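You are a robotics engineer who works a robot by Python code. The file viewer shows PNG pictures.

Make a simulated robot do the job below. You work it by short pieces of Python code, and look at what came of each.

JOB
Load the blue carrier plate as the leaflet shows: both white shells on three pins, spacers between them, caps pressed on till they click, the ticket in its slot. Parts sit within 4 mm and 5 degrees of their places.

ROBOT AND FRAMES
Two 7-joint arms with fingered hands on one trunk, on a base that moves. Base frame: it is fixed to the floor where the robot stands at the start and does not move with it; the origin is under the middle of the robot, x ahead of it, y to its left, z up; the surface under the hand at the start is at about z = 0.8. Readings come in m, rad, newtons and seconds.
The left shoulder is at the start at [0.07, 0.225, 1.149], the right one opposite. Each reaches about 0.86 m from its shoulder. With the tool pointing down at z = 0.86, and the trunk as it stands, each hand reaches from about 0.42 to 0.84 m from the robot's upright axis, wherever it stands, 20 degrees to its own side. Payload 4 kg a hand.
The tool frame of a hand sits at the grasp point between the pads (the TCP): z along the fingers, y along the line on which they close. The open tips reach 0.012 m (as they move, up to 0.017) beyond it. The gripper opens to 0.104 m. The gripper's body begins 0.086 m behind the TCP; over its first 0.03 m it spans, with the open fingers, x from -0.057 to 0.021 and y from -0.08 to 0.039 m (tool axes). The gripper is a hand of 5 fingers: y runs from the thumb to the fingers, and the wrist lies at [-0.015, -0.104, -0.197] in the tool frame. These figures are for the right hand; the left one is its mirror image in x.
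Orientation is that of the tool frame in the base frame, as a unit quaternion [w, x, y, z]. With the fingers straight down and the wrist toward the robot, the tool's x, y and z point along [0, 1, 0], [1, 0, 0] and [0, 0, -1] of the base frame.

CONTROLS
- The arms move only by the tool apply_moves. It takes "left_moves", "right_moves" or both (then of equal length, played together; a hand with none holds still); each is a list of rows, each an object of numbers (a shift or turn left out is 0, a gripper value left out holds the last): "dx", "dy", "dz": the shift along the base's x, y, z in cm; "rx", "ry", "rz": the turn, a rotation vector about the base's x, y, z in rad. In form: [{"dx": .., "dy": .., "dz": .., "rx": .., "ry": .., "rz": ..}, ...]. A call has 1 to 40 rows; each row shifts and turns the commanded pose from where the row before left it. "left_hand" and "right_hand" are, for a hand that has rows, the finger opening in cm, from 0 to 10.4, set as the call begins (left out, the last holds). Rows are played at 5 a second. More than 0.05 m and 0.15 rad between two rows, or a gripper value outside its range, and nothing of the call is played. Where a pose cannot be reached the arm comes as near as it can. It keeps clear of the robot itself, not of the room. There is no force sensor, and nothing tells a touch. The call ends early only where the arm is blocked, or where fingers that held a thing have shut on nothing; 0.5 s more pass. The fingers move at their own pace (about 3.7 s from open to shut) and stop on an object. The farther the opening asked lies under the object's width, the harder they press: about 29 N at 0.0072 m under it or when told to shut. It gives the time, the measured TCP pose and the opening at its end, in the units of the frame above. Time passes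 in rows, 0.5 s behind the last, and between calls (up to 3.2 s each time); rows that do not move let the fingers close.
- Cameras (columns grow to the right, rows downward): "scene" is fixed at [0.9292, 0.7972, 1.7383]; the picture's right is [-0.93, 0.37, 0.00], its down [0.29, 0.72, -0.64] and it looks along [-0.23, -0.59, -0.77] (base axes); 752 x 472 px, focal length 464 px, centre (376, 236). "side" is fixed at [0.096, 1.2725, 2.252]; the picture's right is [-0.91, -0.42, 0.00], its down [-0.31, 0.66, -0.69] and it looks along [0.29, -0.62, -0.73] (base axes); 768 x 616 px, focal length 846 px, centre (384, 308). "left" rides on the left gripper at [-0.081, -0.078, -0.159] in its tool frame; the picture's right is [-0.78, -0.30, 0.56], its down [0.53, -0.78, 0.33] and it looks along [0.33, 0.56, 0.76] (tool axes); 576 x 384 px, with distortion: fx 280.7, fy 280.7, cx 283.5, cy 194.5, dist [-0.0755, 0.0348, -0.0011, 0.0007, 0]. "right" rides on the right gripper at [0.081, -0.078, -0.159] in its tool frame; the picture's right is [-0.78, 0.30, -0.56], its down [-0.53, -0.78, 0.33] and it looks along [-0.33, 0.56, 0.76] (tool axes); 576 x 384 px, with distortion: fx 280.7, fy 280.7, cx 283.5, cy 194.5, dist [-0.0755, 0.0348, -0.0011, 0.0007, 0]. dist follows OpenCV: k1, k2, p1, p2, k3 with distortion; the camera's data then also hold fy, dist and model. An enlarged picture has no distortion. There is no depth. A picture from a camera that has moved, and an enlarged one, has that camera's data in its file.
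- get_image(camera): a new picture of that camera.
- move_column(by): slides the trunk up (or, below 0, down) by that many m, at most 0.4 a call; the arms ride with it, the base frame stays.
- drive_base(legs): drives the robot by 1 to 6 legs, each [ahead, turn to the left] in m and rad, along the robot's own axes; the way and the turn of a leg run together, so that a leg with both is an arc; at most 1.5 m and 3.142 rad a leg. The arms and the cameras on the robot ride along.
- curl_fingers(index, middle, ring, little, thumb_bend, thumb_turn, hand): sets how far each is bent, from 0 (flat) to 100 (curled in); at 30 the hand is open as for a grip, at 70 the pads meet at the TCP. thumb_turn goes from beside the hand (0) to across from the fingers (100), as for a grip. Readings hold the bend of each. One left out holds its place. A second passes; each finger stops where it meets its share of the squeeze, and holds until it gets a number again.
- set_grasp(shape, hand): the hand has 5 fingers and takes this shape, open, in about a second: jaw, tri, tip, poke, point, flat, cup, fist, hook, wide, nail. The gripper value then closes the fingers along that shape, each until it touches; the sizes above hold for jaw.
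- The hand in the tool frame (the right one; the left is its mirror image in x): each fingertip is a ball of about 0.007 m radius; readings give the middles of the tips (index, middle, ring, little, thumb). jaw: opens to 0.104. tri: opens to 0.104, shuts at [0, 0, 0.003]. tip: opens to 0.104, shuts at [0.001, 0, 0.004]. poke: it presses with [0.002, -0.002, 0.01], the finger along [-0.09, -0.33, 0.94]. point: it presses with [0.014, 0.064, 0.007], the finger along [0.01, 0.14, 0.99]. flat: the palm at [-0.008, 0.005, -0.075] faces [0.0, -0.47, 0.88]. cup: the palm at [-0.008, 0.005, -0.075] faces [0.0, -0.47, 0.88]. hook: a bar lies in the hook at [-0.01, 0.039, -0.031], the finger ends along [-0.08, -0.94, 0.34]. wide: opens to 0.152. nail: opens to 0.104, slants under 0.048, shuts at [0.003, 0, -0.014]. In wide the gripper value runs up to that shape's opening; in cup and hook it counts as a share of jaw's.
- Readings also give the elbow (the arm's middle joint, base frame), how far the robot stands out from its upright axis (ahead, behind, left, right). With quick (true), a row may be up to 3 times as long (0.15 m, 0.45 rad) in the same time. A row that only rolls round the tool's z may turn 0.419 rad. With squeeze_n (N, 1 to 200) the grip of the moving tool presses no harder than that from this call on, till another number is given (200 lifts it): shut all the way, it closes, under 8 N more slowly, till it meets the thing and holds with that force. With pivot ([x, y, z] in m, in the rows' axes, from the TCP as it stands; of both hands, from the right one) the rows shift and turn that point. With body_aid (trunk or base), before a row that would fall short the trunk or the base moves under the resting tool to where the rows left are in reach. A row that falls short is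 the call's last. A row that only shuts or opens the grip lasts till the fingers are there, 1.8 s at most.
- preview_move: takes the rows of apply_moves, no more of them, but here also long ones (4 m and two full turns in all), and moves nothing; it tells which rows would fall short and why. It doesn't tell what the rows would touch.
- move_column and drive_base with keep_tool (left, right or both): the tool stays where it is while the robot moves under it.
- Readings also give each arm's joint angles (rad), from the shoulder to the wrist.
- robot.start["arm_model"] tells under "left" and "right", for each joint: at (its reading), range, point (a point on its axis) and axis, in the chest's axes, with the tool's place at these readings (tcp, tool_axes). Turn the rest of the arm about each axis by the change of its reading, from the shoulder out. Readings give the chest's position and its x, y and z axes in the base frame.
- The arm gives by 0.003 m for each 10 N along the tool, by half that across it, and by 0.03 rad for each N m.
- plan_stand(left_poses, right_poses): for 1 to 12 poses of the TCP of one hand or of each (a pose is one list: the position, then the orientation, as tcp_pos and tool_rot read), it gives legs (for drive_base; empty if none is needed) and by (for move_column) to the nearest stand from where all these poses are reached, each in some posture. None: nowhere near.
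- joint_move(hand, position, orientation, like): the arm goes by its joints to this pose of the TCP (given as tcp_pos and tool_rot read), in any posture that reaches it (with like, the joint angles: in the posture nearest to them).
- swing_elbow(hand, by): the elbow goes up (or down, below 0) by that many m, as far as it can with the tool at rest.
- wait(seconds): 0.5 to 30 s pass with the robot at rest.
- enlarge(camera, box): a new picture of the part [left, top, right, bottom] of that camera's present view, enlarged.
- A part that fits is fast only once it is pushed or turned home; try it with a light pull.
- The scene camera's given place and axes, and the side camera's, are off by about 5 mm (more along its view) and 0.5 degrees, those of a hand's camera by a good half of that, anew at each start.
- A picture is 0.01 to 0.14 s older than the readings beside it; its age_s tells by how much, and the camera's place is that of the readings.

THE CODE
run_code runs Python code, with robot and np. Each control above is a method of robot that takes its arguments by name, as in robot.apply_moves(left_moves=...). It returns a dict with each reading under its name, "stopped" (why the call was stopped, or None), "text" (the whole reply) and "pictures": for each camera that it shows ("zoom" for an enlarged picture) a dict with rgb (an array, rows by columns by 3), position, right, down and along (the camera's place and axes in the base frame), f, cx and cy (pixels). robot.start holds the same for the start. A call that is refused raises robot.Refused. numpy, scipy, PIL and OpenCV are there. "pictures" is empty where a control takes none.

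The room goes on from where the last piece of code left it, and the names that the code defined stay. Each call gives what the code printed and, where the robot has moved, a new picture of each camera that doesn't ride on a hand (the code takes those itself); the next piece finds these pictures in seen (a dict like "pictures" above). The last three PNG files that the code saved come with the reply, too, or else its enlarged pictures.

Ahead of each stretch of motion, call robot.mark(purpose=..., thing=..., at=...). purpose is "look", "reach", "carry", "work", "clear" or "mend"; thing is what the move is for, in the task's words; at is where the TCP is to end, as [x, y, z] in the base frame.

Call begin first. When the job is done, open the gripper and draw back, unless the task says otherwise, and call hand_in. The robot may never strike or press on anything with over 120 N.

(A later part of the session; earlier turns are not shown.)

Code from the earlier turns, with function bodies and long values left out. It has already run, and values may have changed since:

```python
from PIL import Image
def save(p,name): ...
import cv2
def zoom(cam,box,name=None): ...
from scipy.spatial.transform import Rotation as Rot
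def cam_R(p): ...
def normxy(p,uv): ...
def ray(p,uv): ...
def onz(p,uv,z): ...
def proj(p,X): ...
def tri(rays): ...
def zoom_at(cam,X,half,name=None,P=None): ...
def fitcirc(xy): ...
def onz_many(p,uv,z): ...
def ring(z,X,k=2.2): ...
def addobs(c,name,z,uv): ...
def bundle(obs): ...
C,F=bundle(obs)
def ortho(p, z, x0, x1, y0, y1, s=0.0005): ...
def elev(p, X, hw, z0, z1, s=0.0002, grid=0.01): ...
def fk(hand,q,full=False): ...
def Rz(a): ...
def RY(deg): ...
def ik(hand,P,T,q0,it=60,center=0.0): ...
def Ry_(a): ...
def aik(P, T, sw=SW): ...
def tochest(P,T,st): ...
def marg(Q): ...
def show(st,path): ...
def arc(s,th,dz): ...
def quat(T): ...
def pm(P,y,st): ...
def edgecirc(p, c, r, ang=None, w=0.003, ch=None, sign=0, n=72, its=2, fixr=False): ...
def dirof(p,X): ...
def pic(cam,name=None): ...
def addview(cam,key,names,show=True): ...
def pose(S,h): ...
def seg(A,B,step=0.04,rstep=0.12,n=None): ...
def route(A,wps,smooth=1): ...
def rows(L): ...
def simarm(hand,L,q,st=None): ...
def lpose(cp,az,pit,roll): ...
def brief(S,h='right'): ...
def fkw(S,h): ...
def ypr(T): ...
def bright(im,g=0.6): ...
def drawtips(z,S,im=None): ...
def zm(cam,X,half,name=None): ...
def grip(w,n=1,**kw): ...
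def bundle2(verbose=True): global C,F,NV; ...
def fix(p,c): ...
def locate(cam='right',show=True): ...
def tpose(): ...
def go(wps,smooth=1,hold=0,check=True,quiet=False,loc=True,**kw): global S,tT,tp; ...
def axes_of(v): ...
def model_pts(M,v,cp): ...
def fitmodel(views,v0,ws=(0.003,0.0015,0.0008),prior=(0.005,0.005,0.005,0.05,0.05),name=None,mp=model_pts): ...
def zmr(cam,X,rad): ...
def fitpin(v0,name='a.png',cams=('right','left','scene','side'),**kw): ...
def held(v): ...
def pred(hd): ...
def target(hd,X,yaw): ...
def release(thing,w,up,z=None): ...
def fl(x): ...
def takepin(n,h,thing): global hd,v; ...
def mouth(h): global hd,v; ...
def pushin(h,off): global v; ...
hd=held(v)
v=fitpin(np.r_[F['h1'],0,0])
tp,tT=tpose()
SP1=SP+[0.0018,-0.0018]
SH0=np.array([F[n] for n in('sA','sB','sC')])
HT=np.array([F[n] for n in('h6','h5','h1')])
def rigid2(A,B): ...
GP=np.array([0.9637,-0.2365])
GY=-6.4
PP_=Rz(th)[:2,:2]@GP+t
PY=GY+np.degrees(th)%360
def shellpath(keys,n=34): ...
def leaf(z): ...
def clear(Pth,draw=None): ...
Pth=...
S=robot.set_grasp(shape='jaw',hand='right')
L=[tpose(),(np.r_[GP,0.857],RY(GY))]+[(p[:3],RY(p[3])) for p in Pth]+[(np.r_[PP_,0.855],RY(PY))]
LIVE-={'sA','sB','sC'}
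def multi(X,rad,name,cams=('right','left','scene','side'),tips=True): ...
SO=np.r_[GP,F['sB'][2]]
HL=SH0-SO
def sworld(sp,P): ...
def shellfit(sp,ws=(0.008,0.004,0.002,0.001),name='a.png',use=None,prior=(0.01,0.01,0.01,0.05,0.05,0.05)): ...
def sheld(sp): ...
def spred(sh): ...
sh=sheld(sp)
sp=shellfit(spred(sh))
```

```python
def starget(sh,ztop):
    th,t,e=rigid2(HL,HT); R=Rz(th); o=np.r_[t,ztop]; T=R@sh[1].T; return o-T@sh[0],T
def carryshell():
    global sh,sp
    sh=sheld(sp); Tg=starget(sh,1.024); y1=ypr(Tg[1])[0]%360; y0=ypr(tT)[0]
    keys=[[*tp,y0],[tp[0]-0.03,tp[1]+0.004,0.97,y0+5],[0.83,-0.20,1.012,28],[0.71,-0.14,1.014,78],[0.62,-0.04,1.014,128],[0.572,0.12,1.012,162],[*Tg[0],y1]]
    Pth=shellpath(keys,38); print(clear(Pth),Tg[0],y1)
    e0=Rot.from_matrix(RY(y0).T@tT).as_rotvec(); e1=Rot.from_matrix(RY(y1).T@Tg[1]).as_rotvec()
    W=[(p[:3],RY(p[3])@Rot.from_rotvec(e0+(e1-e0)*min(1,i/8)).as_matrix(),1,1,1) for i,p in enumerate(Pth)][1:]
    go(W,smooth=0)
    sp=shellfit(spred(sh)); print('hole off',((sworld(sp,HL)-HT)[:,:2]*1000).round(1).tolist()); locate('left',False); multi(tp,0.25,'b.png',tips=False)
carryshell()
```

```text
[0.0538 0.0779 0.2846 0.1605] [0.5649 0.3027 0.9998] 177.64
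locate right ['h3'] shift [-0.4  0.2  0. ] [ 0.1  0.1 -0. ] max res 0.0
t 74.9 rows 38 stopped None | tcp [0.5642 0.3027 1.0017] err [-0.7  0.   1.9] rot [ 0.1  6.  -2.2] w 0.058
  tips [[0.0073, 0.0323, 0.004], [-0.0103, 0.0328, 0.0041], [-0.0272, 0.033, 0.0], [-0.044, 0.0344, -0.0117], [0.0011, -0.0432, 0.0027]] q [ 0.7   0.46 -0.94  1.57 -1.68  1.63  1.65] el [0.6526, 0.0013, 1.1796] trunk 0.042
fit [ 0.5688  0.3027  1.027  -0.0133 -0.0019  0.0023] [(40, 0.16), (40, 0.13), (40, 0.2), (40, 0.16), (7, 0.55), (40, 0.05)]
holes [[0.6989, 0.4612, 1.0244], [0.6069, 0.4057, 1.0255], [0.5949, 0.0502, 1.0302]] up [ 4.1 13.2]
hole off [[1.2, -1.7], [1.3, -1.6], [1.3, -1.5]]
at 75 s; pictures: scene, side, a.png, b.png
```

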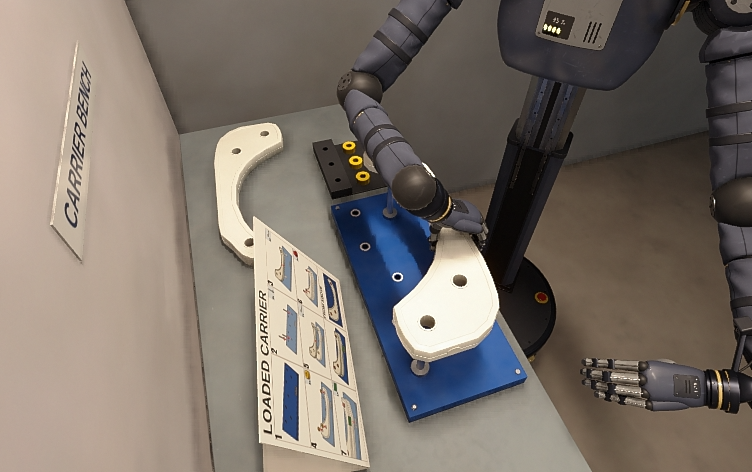

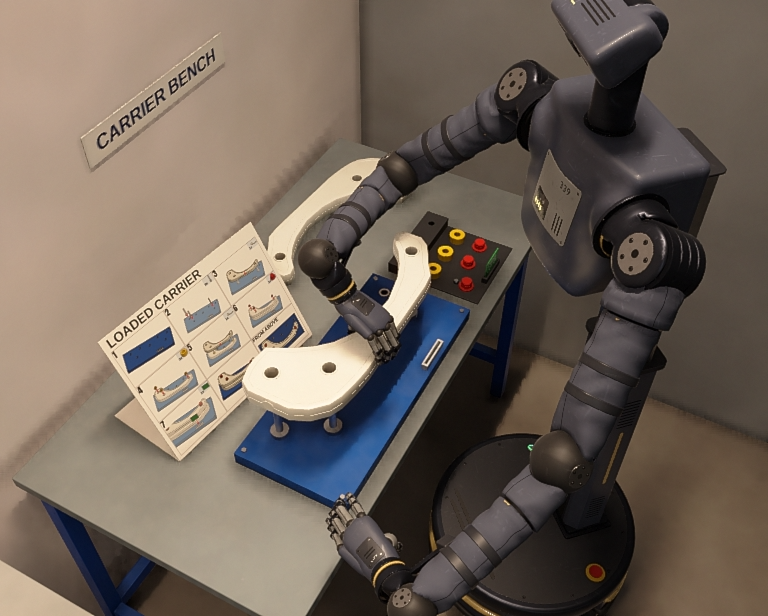

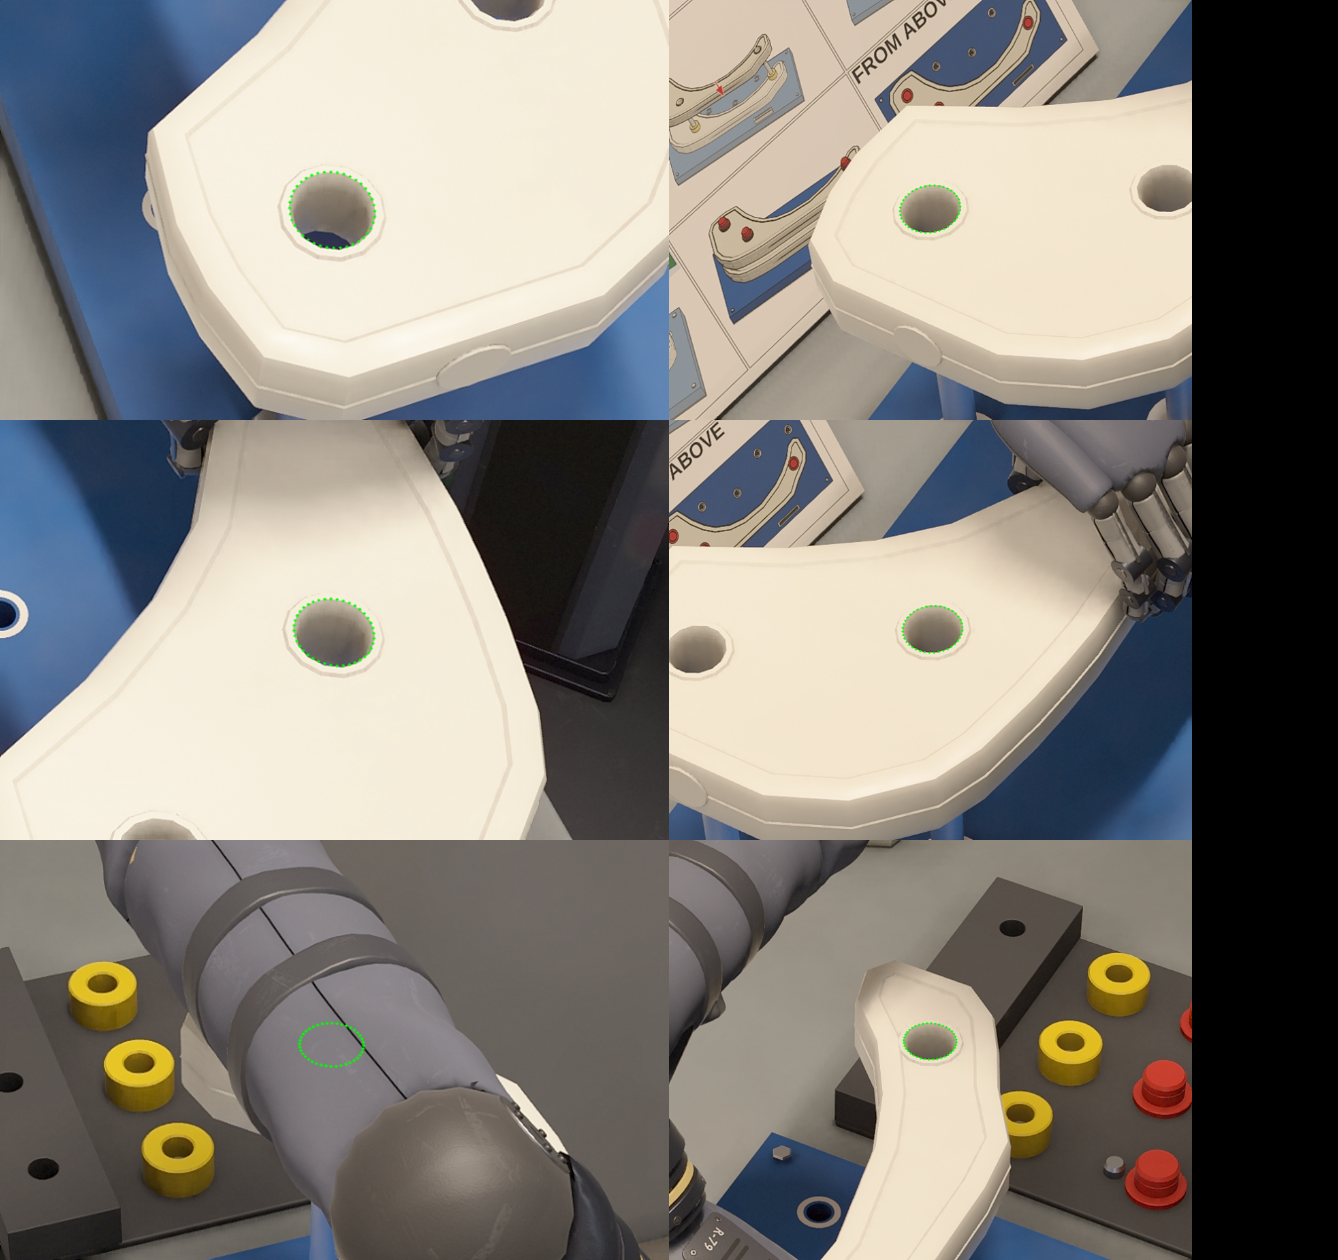

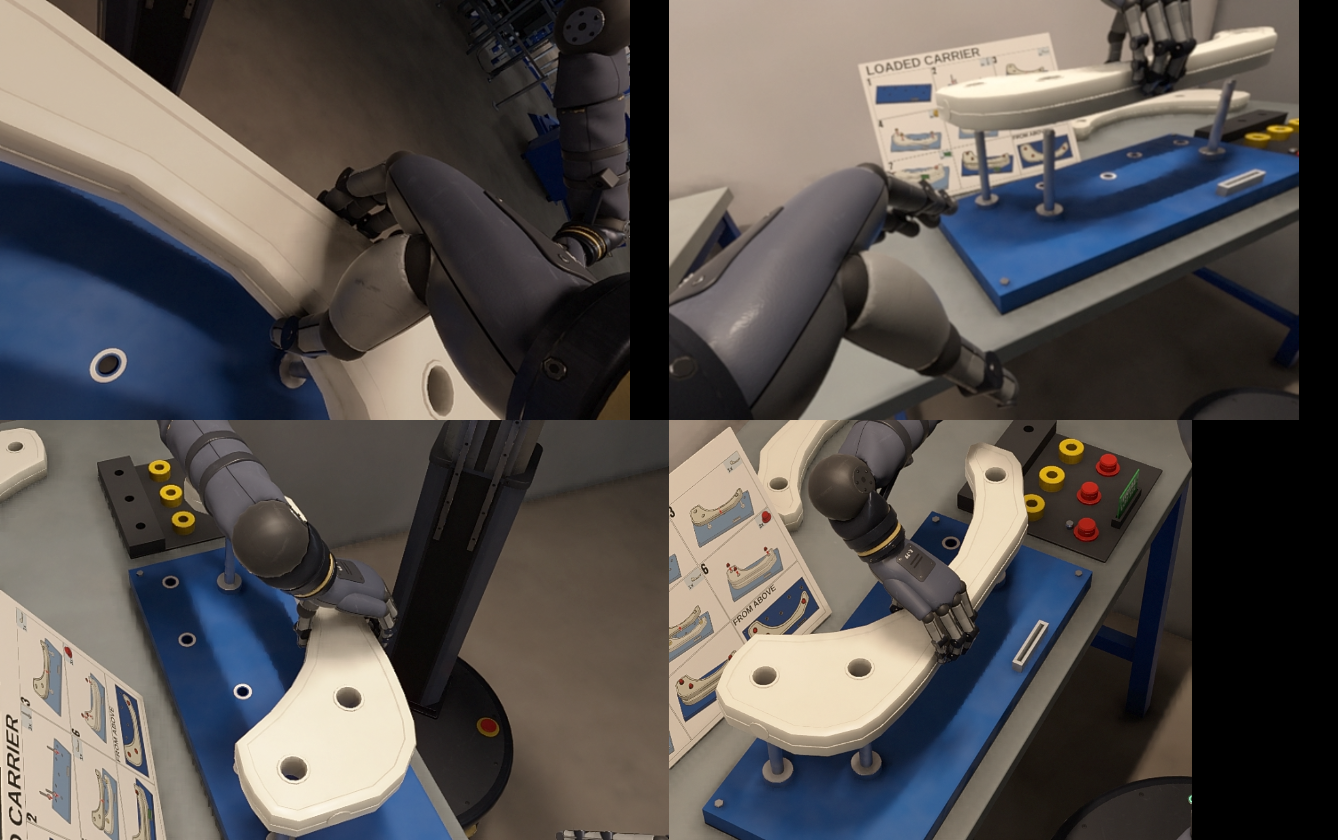

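```python
USE=[('scene',0),('side',0),('scene',1),('side',1),('side',2)]
def lowershell(z,step,zc=None):
    global sh,sp
    sh=sheld(sp); Tg=starget(sh,z); W=[]
    if zc: T1=starget(sh,zc); W.append((T1[0],T1[1],0.008))
    go(W+[(Tg[0],Tg[1],step)],smooth=0)
    sp=shellfit(spred(sh),use=USE,ws=(0.004,0.002,0.001)); print('hole off',((sworld(sp,HL)-HT)[:,:2]*1000).round(1).tolist()); locate('left',False)
lowershell(0.985,0.009,1.011); pic('left','b.png')
```

```text
locate right ['h3'] shift [ 0.6 -0.4 -0. ] [-0.1 -0.2  0. ] max res 0.1
t 76.5 rows 6 stopped None | tcp [0.5627 0.3049 0.9597] err [-0.3  0.2 -0. ] rot [-0.3 -0.5 -0.3] w 0.058
  tips [[0.0073, 0.0323, 0.004], [-0.0103, 0.0328, 0.0041], [-0.0272, 0.033, 0.0], [-0.044, 0.0344, -0.0117], [0.0011, -0.0432, 0.0027]] q [ 0.66  0.43 -0.98  1.48 -1.72  1.56  1.56] el [0.6409, 0.004, 1.1694] trunk 0.042
fit [ 0.5678  0.3043  0.9839 -0.0021  0.0007 -0.0006] [(40, 0.19), (39, 0.19), (40, 0.2), (40, 0.26), (40, 0.06)]
holes [[0.6981, 0.4627, 0.9835], [0.606, 0.4073, 0.9836], [0.5936, 0.0518, 0.9845]] up [0.2 2.3]
hole off [[0.4, -0.2], [0.4, -0.0], [0.1, 0.1]]
at 76 s; pictures: scene, side, a.png, b.png
```

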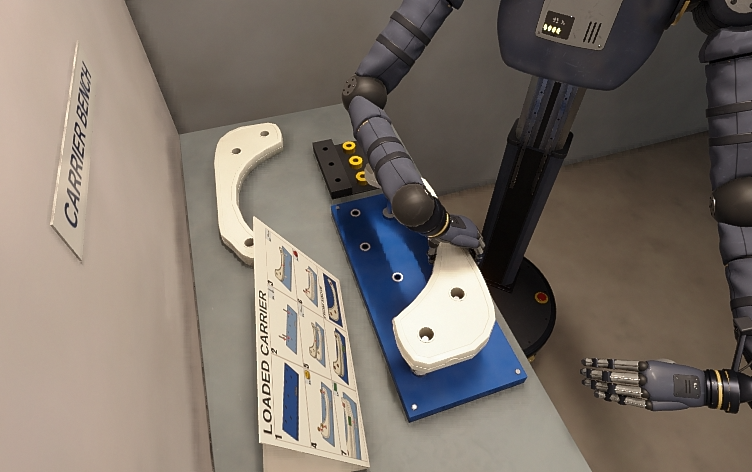

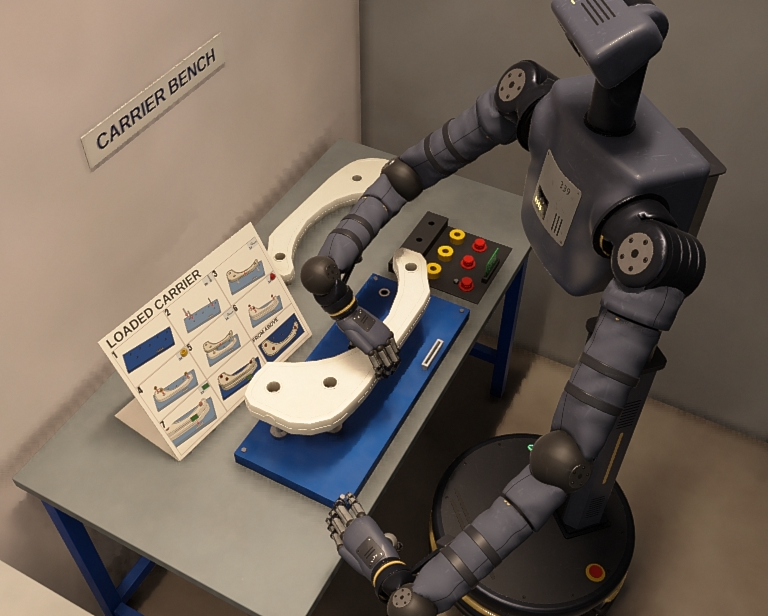

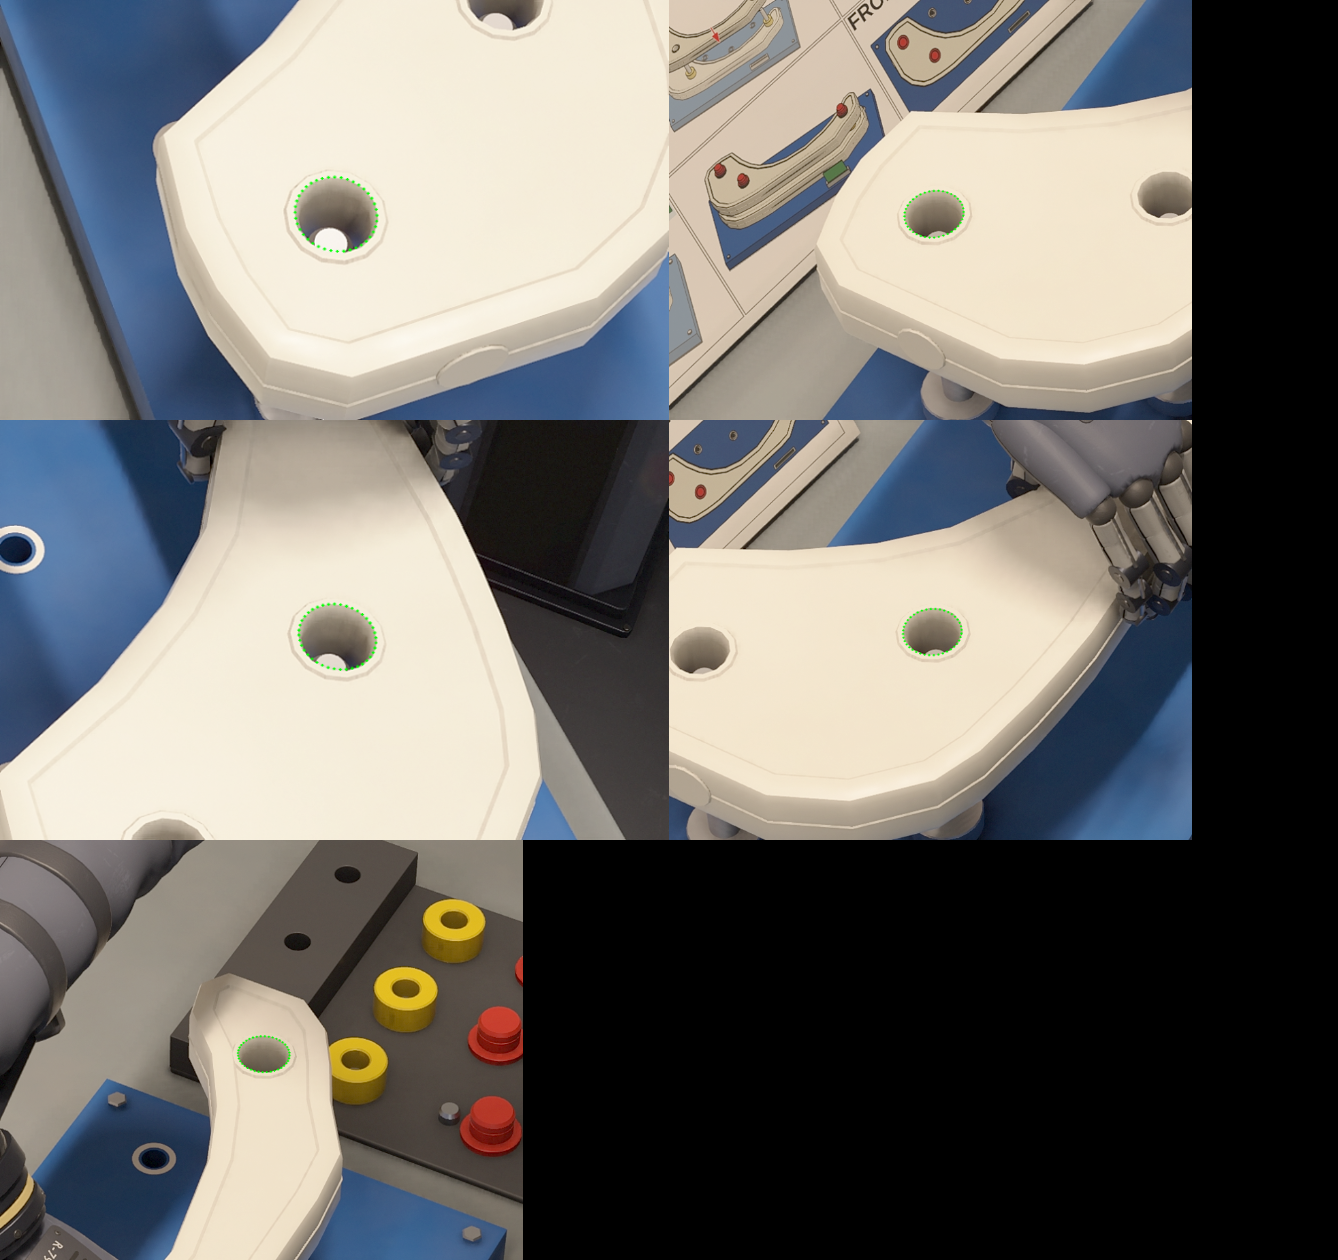

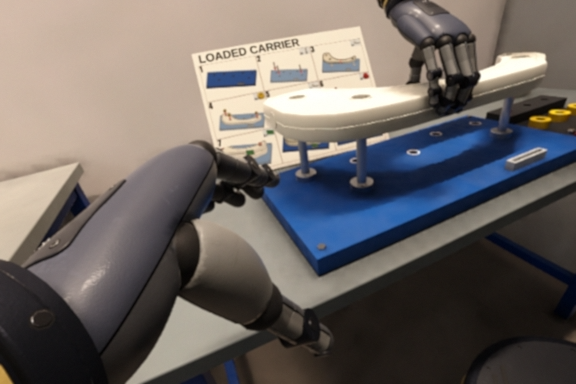

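```python
lowershell(0.890,0.016); multi(np.r_[F['h5'][:2],0.86],0.09,'b.png',cams=('left','side'),tips=False)
```

```text
locate right ['h3'] shift [0.9 1.  0.1] [-0.2  0.1 -0.1] max res 0.1
t 78.0 rows 6 stopped None | tcp [0.5639 0.3051 0.8645] err [ 1.5  0.1 -1.3] rot [-3.5  3.5 -1.2] w 0.0575
  tips [[0.0073, 0.0323, 0.004], [-0.0103, 0.0328, 0.0041], [-0.0272, 0.033, 0.0], [-0.0428, 0.0335, -0.0123], [0.0, -0.0436, 0.0034]] q [ 0.61  0.34 -1.03  1.18 -1.77  1.42  1.33] el [0.6182, 0.0187, 1.1488] trunk 0.042
fit [ 0.5688  0.3046  0.8895  0.0027 -0.0024  0.0031] [(33, 0.16), (33, 0.15), (33, 0.14), (33, 0.12), (33, 0.11)]
holes [[0.6987, 0.4634, 0.8892], [0.6067, 0.4077, 0.8893], [0.5953, 0.0522, 0.8896]] up [1.1 0.8]
hole off [[1.0, 0.5], [1.1, 0.4], [1.8, 0.5]]
at 78 s; pictures: scene, side, a.png, b.png
```

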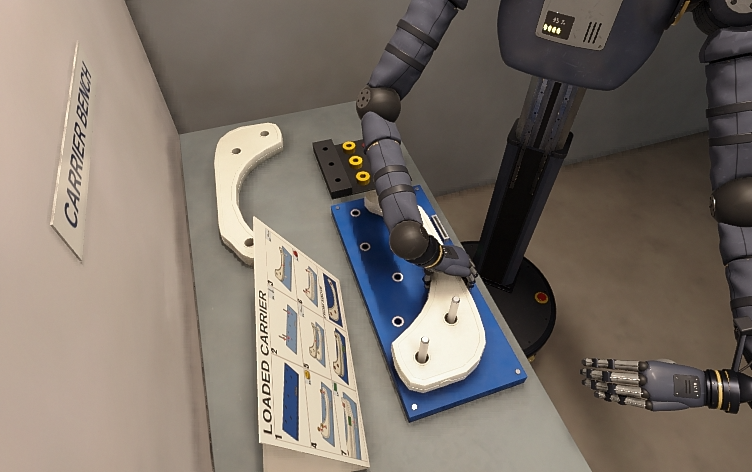

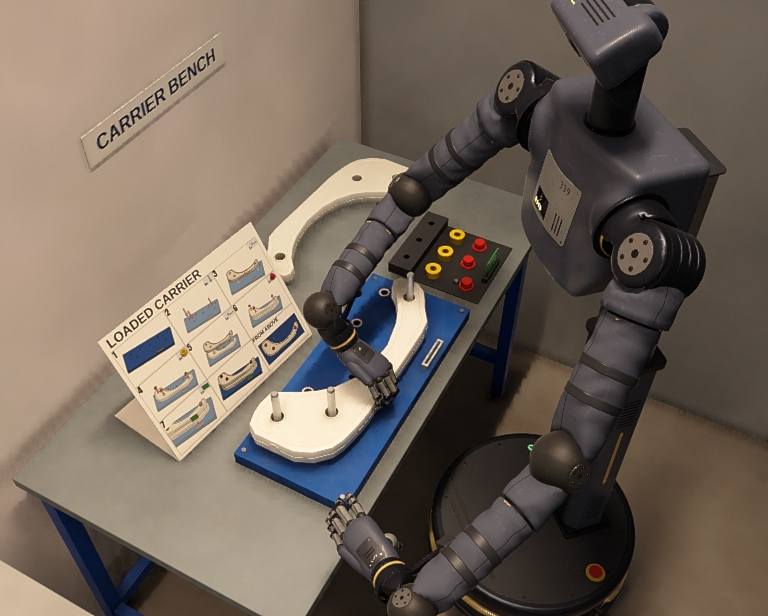

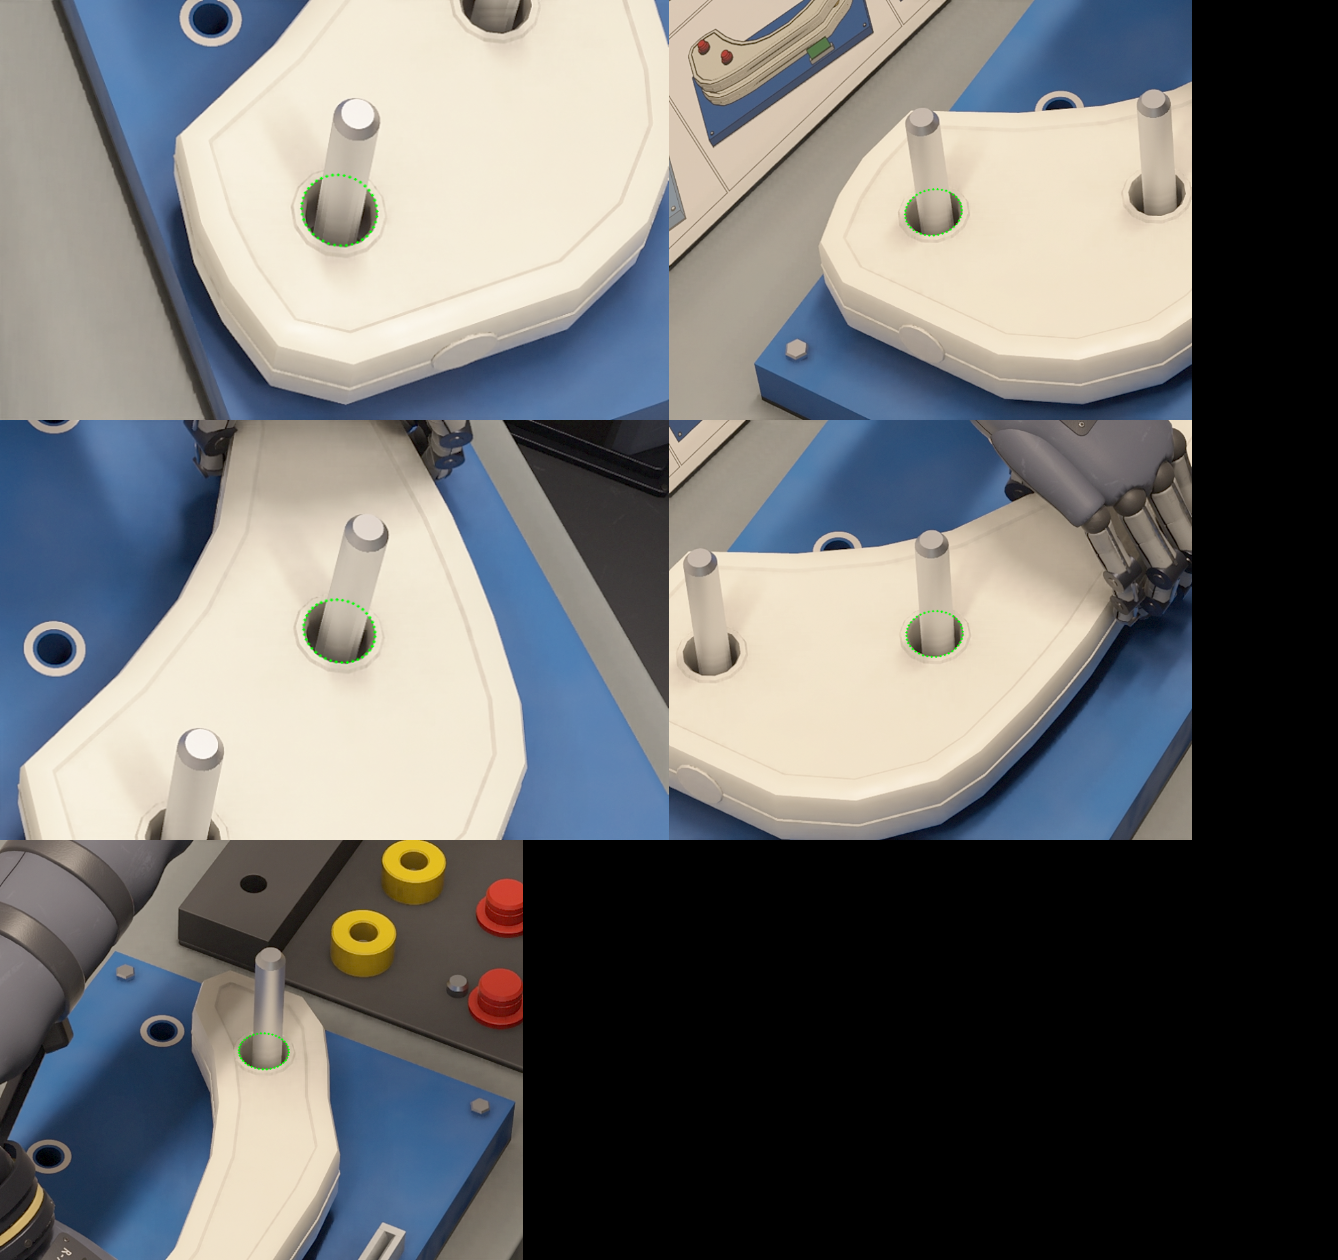

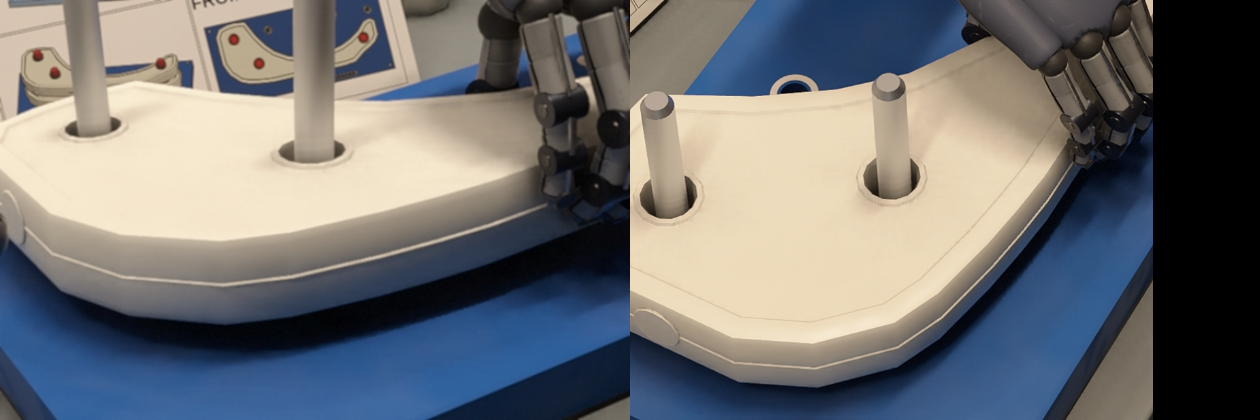

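```python
sp2=shellfit((SO+[0,0,-0.039],np.eye(3)),name=None,use=[('scene',0),('scene',1),('side',1),('scene',2),('side',2)])
pitch=SO[2]-sp2[0][2]; print('pitch',pitch)
lowershell(0.8828,0.004)
```

```text
fit [ 0.9637 -0.2366  0.8412  0.     -0.0001 -0.0001] [(40, 0.1), (40, 0.1), (40, 0.11), (35, 0.15), (40, 0.1)]
holes [[0.8242, -0.387, 0.8412], [0.9195, -0.3372, 0.8412], [0.9531, 0.017, 0.8412]] up [-0.1 -0. ]
pitch 0.040077171352934204
locate right ['h3'] shift [ 0. -0.  0.] [-0. -0.  0.] max res 0.0
t 78.9 rows 2 stopped None | tcp [0.5612 0.306  0.8597] err [-1.4  1.2  1.8] rot [ 2.  -6.8 -0.7] w 0.0574
  tips [[0.0073, 0.0323, 0.004], [-0.0106, 0.032, 0.0042], [-0.0272, 0.033, 0.0], [-0.0428, 0.0335, -0.0123], [0.0001, -0.0439, 0.0033]] q [ 0.61  0.33 -1.04  1.17 -1.78  1.41  1.33] el [0.6126, 0.0222, 1.1479] trunk 0.042
fit [ 0.5663  0.3052  0.885  -0.0036 -0.0005  0.0013] [(33, 0.17), (34, 0.11), (33, 0.14), (33, 0.1), (32, 0.07)]
holes [[0.6964, 0.4638, 0.8857], [0.6043, 0.4082, 0.8851], [0.5926, 0.0527, 0.8856]] up [-7.3  1.6]
hole off [[-1.3, 0.9], [-1.2, 0.9], [-1.0, 1.0]]
at 79 s; pictures: scene, side, a.png
```

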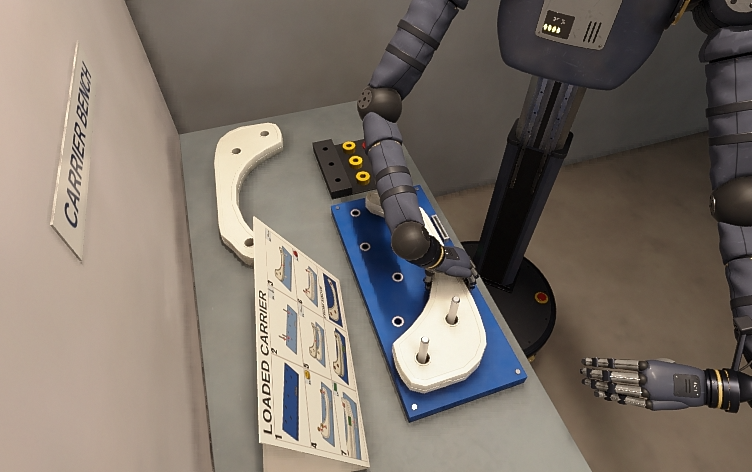

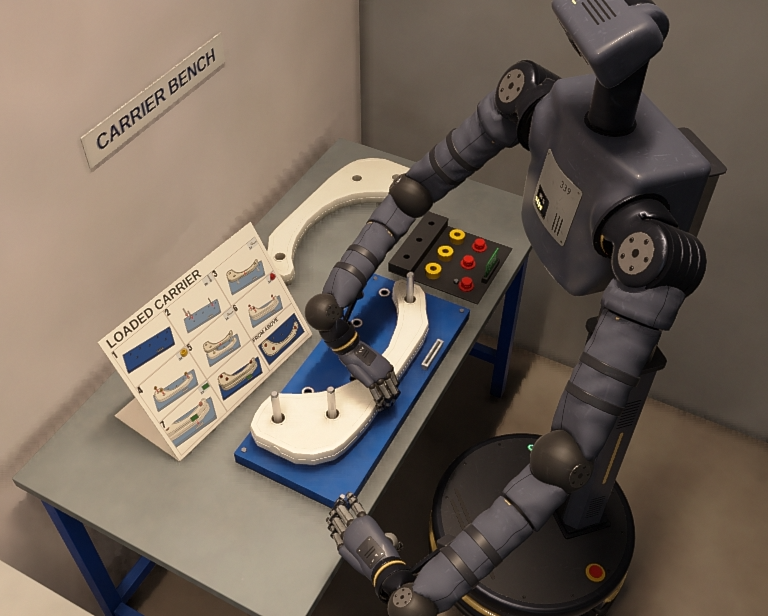

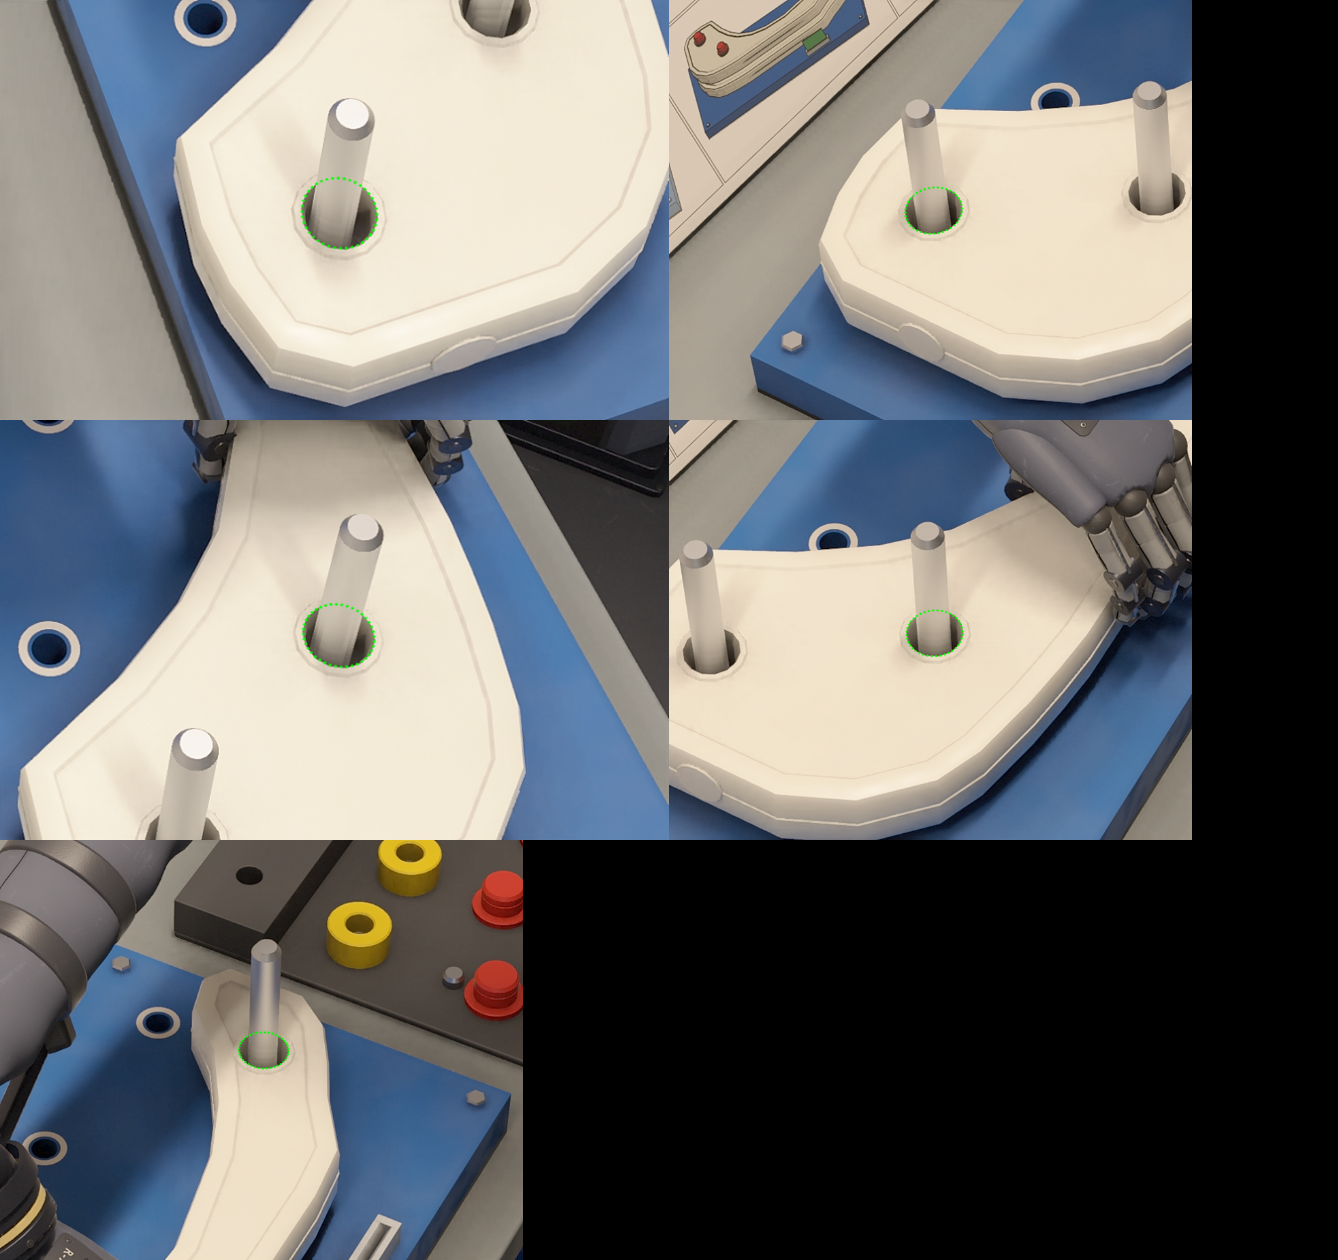

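```python
robot.mark(purpose='clear',thing='first white shell',at=fl([tp[0],tp[1]-0.03,1.0]))
go([(tp,tT,1,1,1),(tp+[0.002,0,0.045],tT,0.023),(tp+[0.005,-0.03,0.14],tT,0.04)],smooth=0,right_hand=8.8,loc=False)
sp=shellfit(sp,use=USE,ws=(0.003,0.002,0.001),name=None); print('hole off',((sworld(sp,HL)-HT)[:,:2]*1000).round(1).tolist()); sp1=sp
X=F['sp0']; robot.mark(purpose='reach',thing='first spacer',at=fl([X[0],X[1],0.821]))
S=robot.set_grasp(shape='tri',hand='right'); locate(show=False)
go([((0.615,0.07,1.005),RY(135),0.045,0.14),((0.612,-0.09,0.995),RY(100),0.045,0.14),(np.r_[X[:2],0.90],RY(90),0.045,0.14),(np.r_[X[:2],0.845],RY(90),0.025)],smooth=1,right_hand=5.0)
Image.fromarray(drawtips(pic('right'),S)).save('a.png')
```

```text
t 81.5 rows 6 stopped None | tcp [0.5673 0.2756 0.9976] err [ 1.1 -0.4 -2.1] rot [ 1.3 -0.9  1.4] w 0.0881
  tips [[0.0061, 0.0511, 0.004], [-0.0112, 0.0509, 0.004], [-0.0256, 0.0517, 0.0], [-0.0431, 0.0516, -0.0157], [0.0003, -0.0518, 0.0031]] q [ 0.65  0.54 -0.93  1.66 -1.67  1.61  1.64] el [0.6513, -0.0309, 1.1807] trunk 0.042
fit [ 0.5667  0.3052  0.8851  0.0003  0.0066 -0.0001] [(32, 0.16), (34, 0.11), (33, 0.2), (33, 0.14), (33, 0.03)]
holes [[0.6968, 0.4638, 0.885], [0.6047, 0.4082, 0.885], [0.5929, 0.0527, 0.8855]] up [-0.7  1.3]
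hole off [[-0.9, 0.9], [-0.9, 0.9], [-0.7, 1.0]]
locate right ['cap0', 'cap1', 'sp0', 'sp1'] shift [-0.6 -0.7 -0.1] [ 0.  -0.2 -0. ] max res 0.2
t 87.4 rows 17 stopped None | tcp [ 0.6051 -0.1225  0.8463] err [ 0.1 -3.   1.3] rot [ 2.7 -0.5  8. ] w 0.0494
  tips [[0.0078, 0.0324, 0.004], [-0.0087, 0.0323, 0.0041], [-0.0003, -0.0335, 0.0031]] q [ 0.72  1.44 -2.28  1.68  1.08  0.51 -0.3 ] el [0.6521, -0.2592, 1.3513] trunk 0.042
at 87 s; pictures: scene, side, a.png
```

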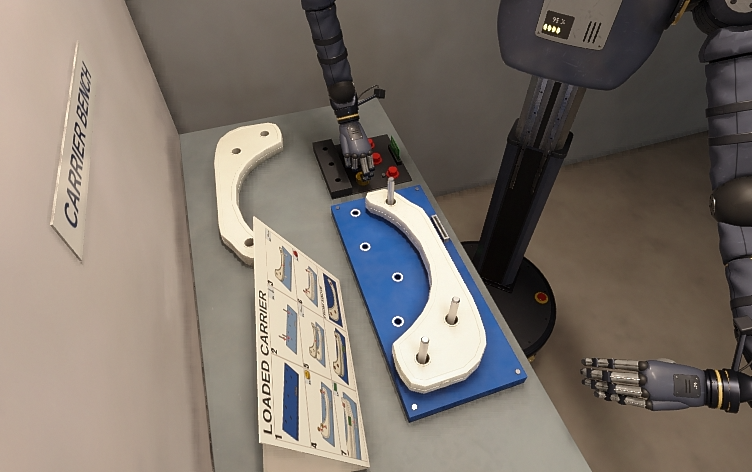

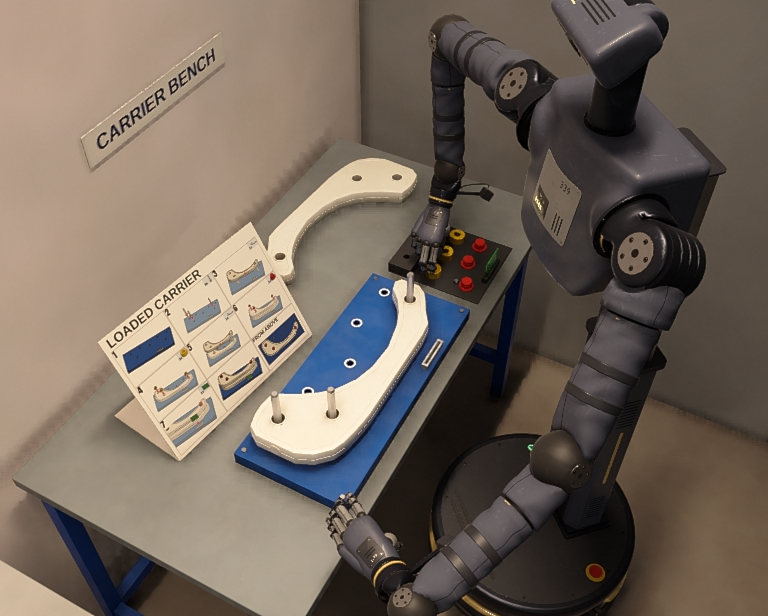

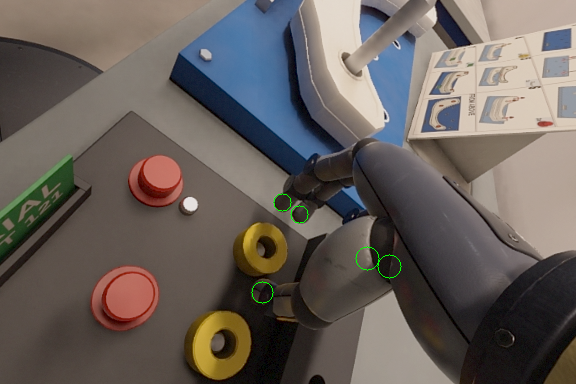

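```python
SPM=[('c',0.0084,0.018,180,24),('c',0.0182,0.018,180,36),('s',0.019,0.003,0.015,5),('c',0.019,0.0005,80,14)]
SPL=[('s',0.019,0.003,0.015,6),('c',0.019,0.0005,80,18),('c',0.0185,0.018,180,30)]
def fitsp(v0,name='a.png',cams=('right','left','scene','side'),**kw):
    c=np.array(v0[:3])+[0,0,0.009]
    return fitmodel([(zmr(k,c,0.04),SPL if k=='left' else SPM) for k in cams],v0,name=name,**kw)
def takesp(n):
    global v,hd
    X=F[n]; go([(np.r_[X[:2],0.834],RY(90)),(np.r_[X[:2],0.8205],RY(90),0.007)],smooth=0,quiet=True)
    e=tT.T@(X-tp); print('spacer top in tool',e); assert abs(e[0])<0.003 and abs(e[1])<0.003 and -0.0075<e[2]<-0.002
    LIVE.discard(n); grip(0,squeeze_n=12)
    locate('left',False); v=fitsp(np.r_[X-[0,0,0.018],0,0],cams=('right','left')); hd=held(v); print(hd)
takesp('sp0'); multi(tp,0.05,'b.png')
```

```text
t 88.4 rows 3 stopped None | tcp [ 0.6051 -0.1183  0.8205] err [0.1 1.3 0. ] rot [ 2.5 -1.6  0.1] w 0.0494
spacer top in tool [ 0.0001 -0.0013 -0.0045]
locate right ['cap0', 'cap1'] shift [-0.2 -1.2 -0.5] [-0.1 -0.2 -0.1] max res 0.1
t 90.1 rows 1 stopped None | tcp [ 0.6046 -0.1179  0.8205] err [-0.4  0.4 -0. ] rot [-0.9 -0.9 -1. ] w 0.0301
  tips [[0.0097, 0.0212, 0.0031], [-0.0095, 0.0216, 0.0035], [0.0001, -0.025, 0.0023]] q [ 0.6   1.36 -2.18  1.6   1.13  0.54 -0.33] el [0.6532, -0.2496, 1.3273] trunk 0.042
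fit [ 0.6053 -0.1187  0.8079 -0.0576  0.0037] [(74, 0.22), (47, 0.29)]
(array([-0.0006, -0.0008,  0.0126]), array([ 0.055 ,  0.0052, -0.9985]))
at 90 s; pictures: scene, side, a.png, b.png
```

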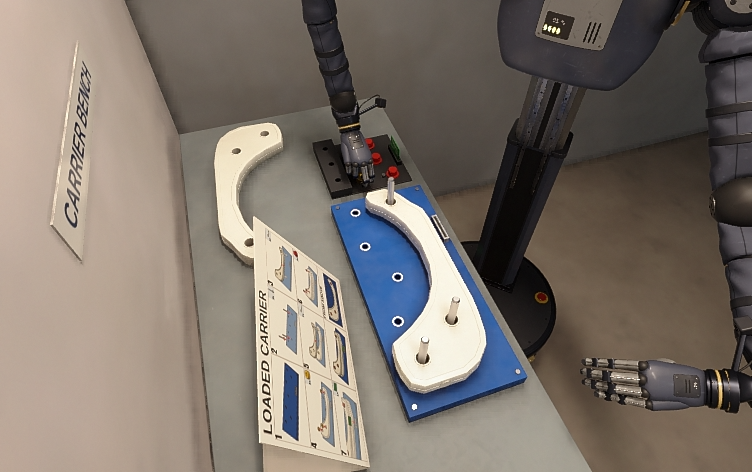

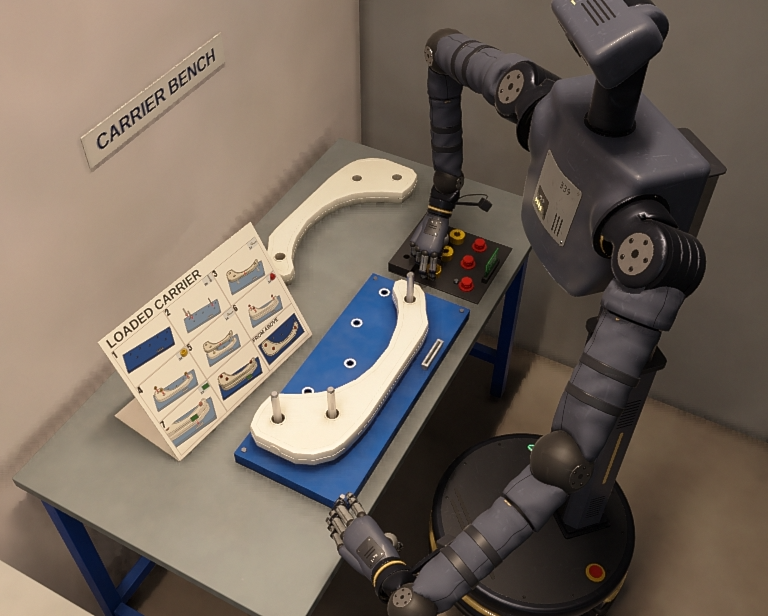

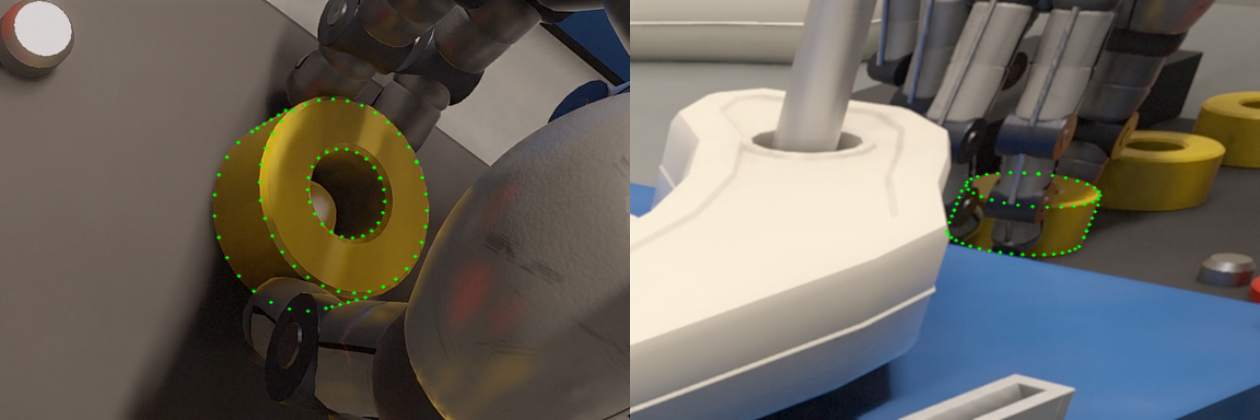

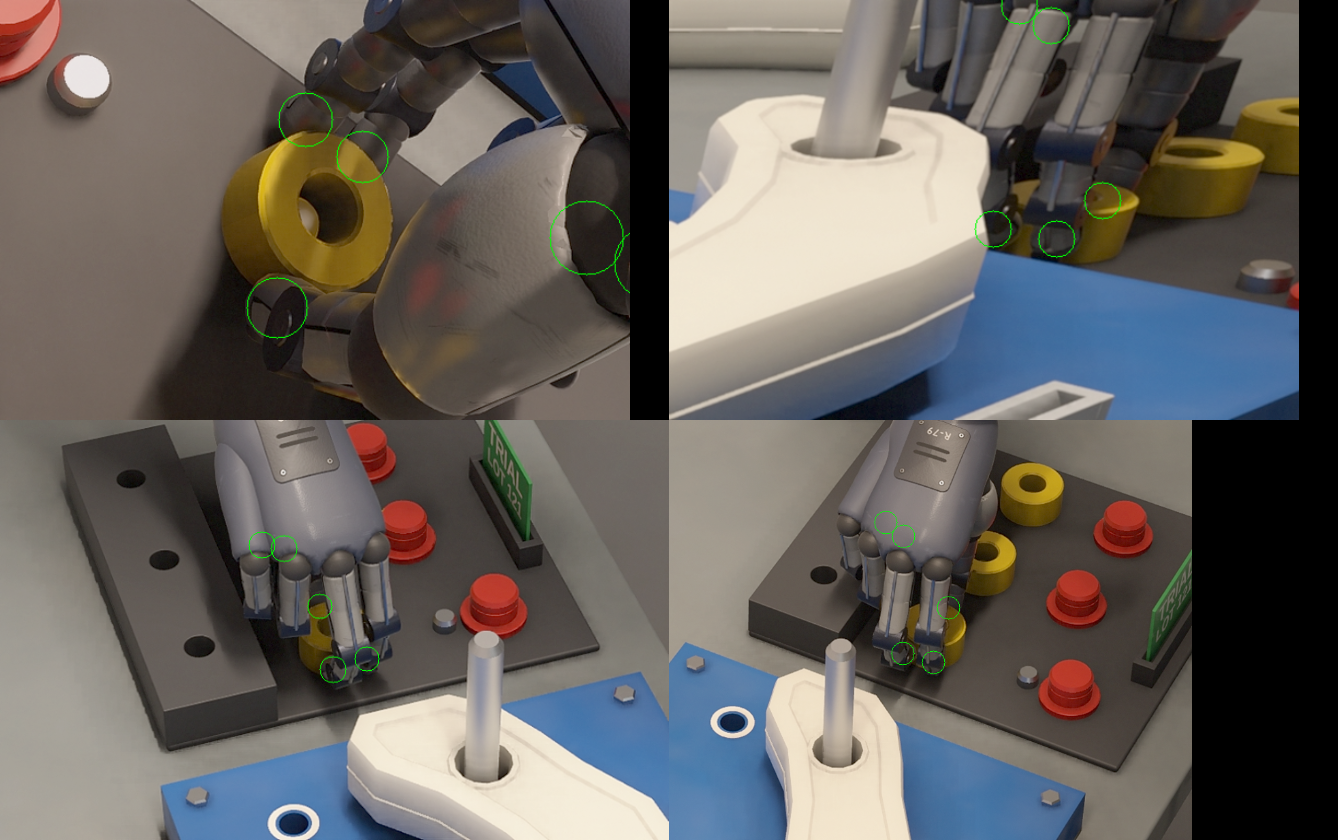

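```python
def model_pts(M,v,cp):
    a=axes_of(v); o=v[:3]; P=[];Tn=[]
    w=cp-o; w=w-a*(w@a); D=np.linalg.norm(w); e1=w/D; e2=np.cross(a,e1)
    for kind,r,z0,z1,n in M:
        if kind in'cf':
            for t in np.radians(np.linspace(-z1,z1,n))+(np.pi if kind=='f' else 0):
                P.append(o+a*z0+r*(np.cos(t)*e1+np.sin(t)*e2)); Tn.append(-np.sin(t)*e1+np.cos(t)*e2)
        else:
            t=np.arccos(min(r/D,1))
            for s in(-1,1):
                for z in np.linspace(z0,z1,n): P.append(o+a*z+r*(np.cos(t)*e1+s*np.sin(t)*e2)); Tn.append(a)
    return np.array(P),np.array(Tn)
fitmodel.__defaults__=fitmodel.__defaults__[:-1]+(model_pts,)
X=F['sp1']
Image.fromarray(np.hstack([elev(zmr('left',X,0.03),X,0.025,0.795,0.84,0.0001,0.005),elev(zmr('left',F['sp2'],0.03),F['sp2'],0.025,0.795,0.84,0.0001,0.005)])).save('b.png')
SPM=[('f',0.0084,0.018,100,16),('f',0.019,0.0178,85,24),('c',0.018,0.0188,80,16),('s',0.019,0.003,0.015,5),('c',0.019,-0.0002,80,18)]
SPL=[('s',0.019,0.003,0.015,6),('c',0.019,-0.0002,80,18),('f',0.018,0.0188,70,16)]
fitsp(np.r_[X-[0,0,0.018],0,0],name='c.png',cams=('right','left'))
v=fitsp(v*[1,1,1,0,0],cams=('right','left')); hd=held(v); print(hd)
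```

```text
fit [ 0.6015 -0.1897  0.8073 -0.0009  0.0042] [(66, 0.05), (36, 0.12)]
fit [ 0.6051 -0.1186  0.8076 -0.0121  0.0073] [(70, 0.08), (40, 0.18)]
(array([-0.0004, -0.0007,  0.0129]), array([ 0.0096,  0.0089, -0.9999]))
at 90 s; pictures: b.png, c.png, a.png
```

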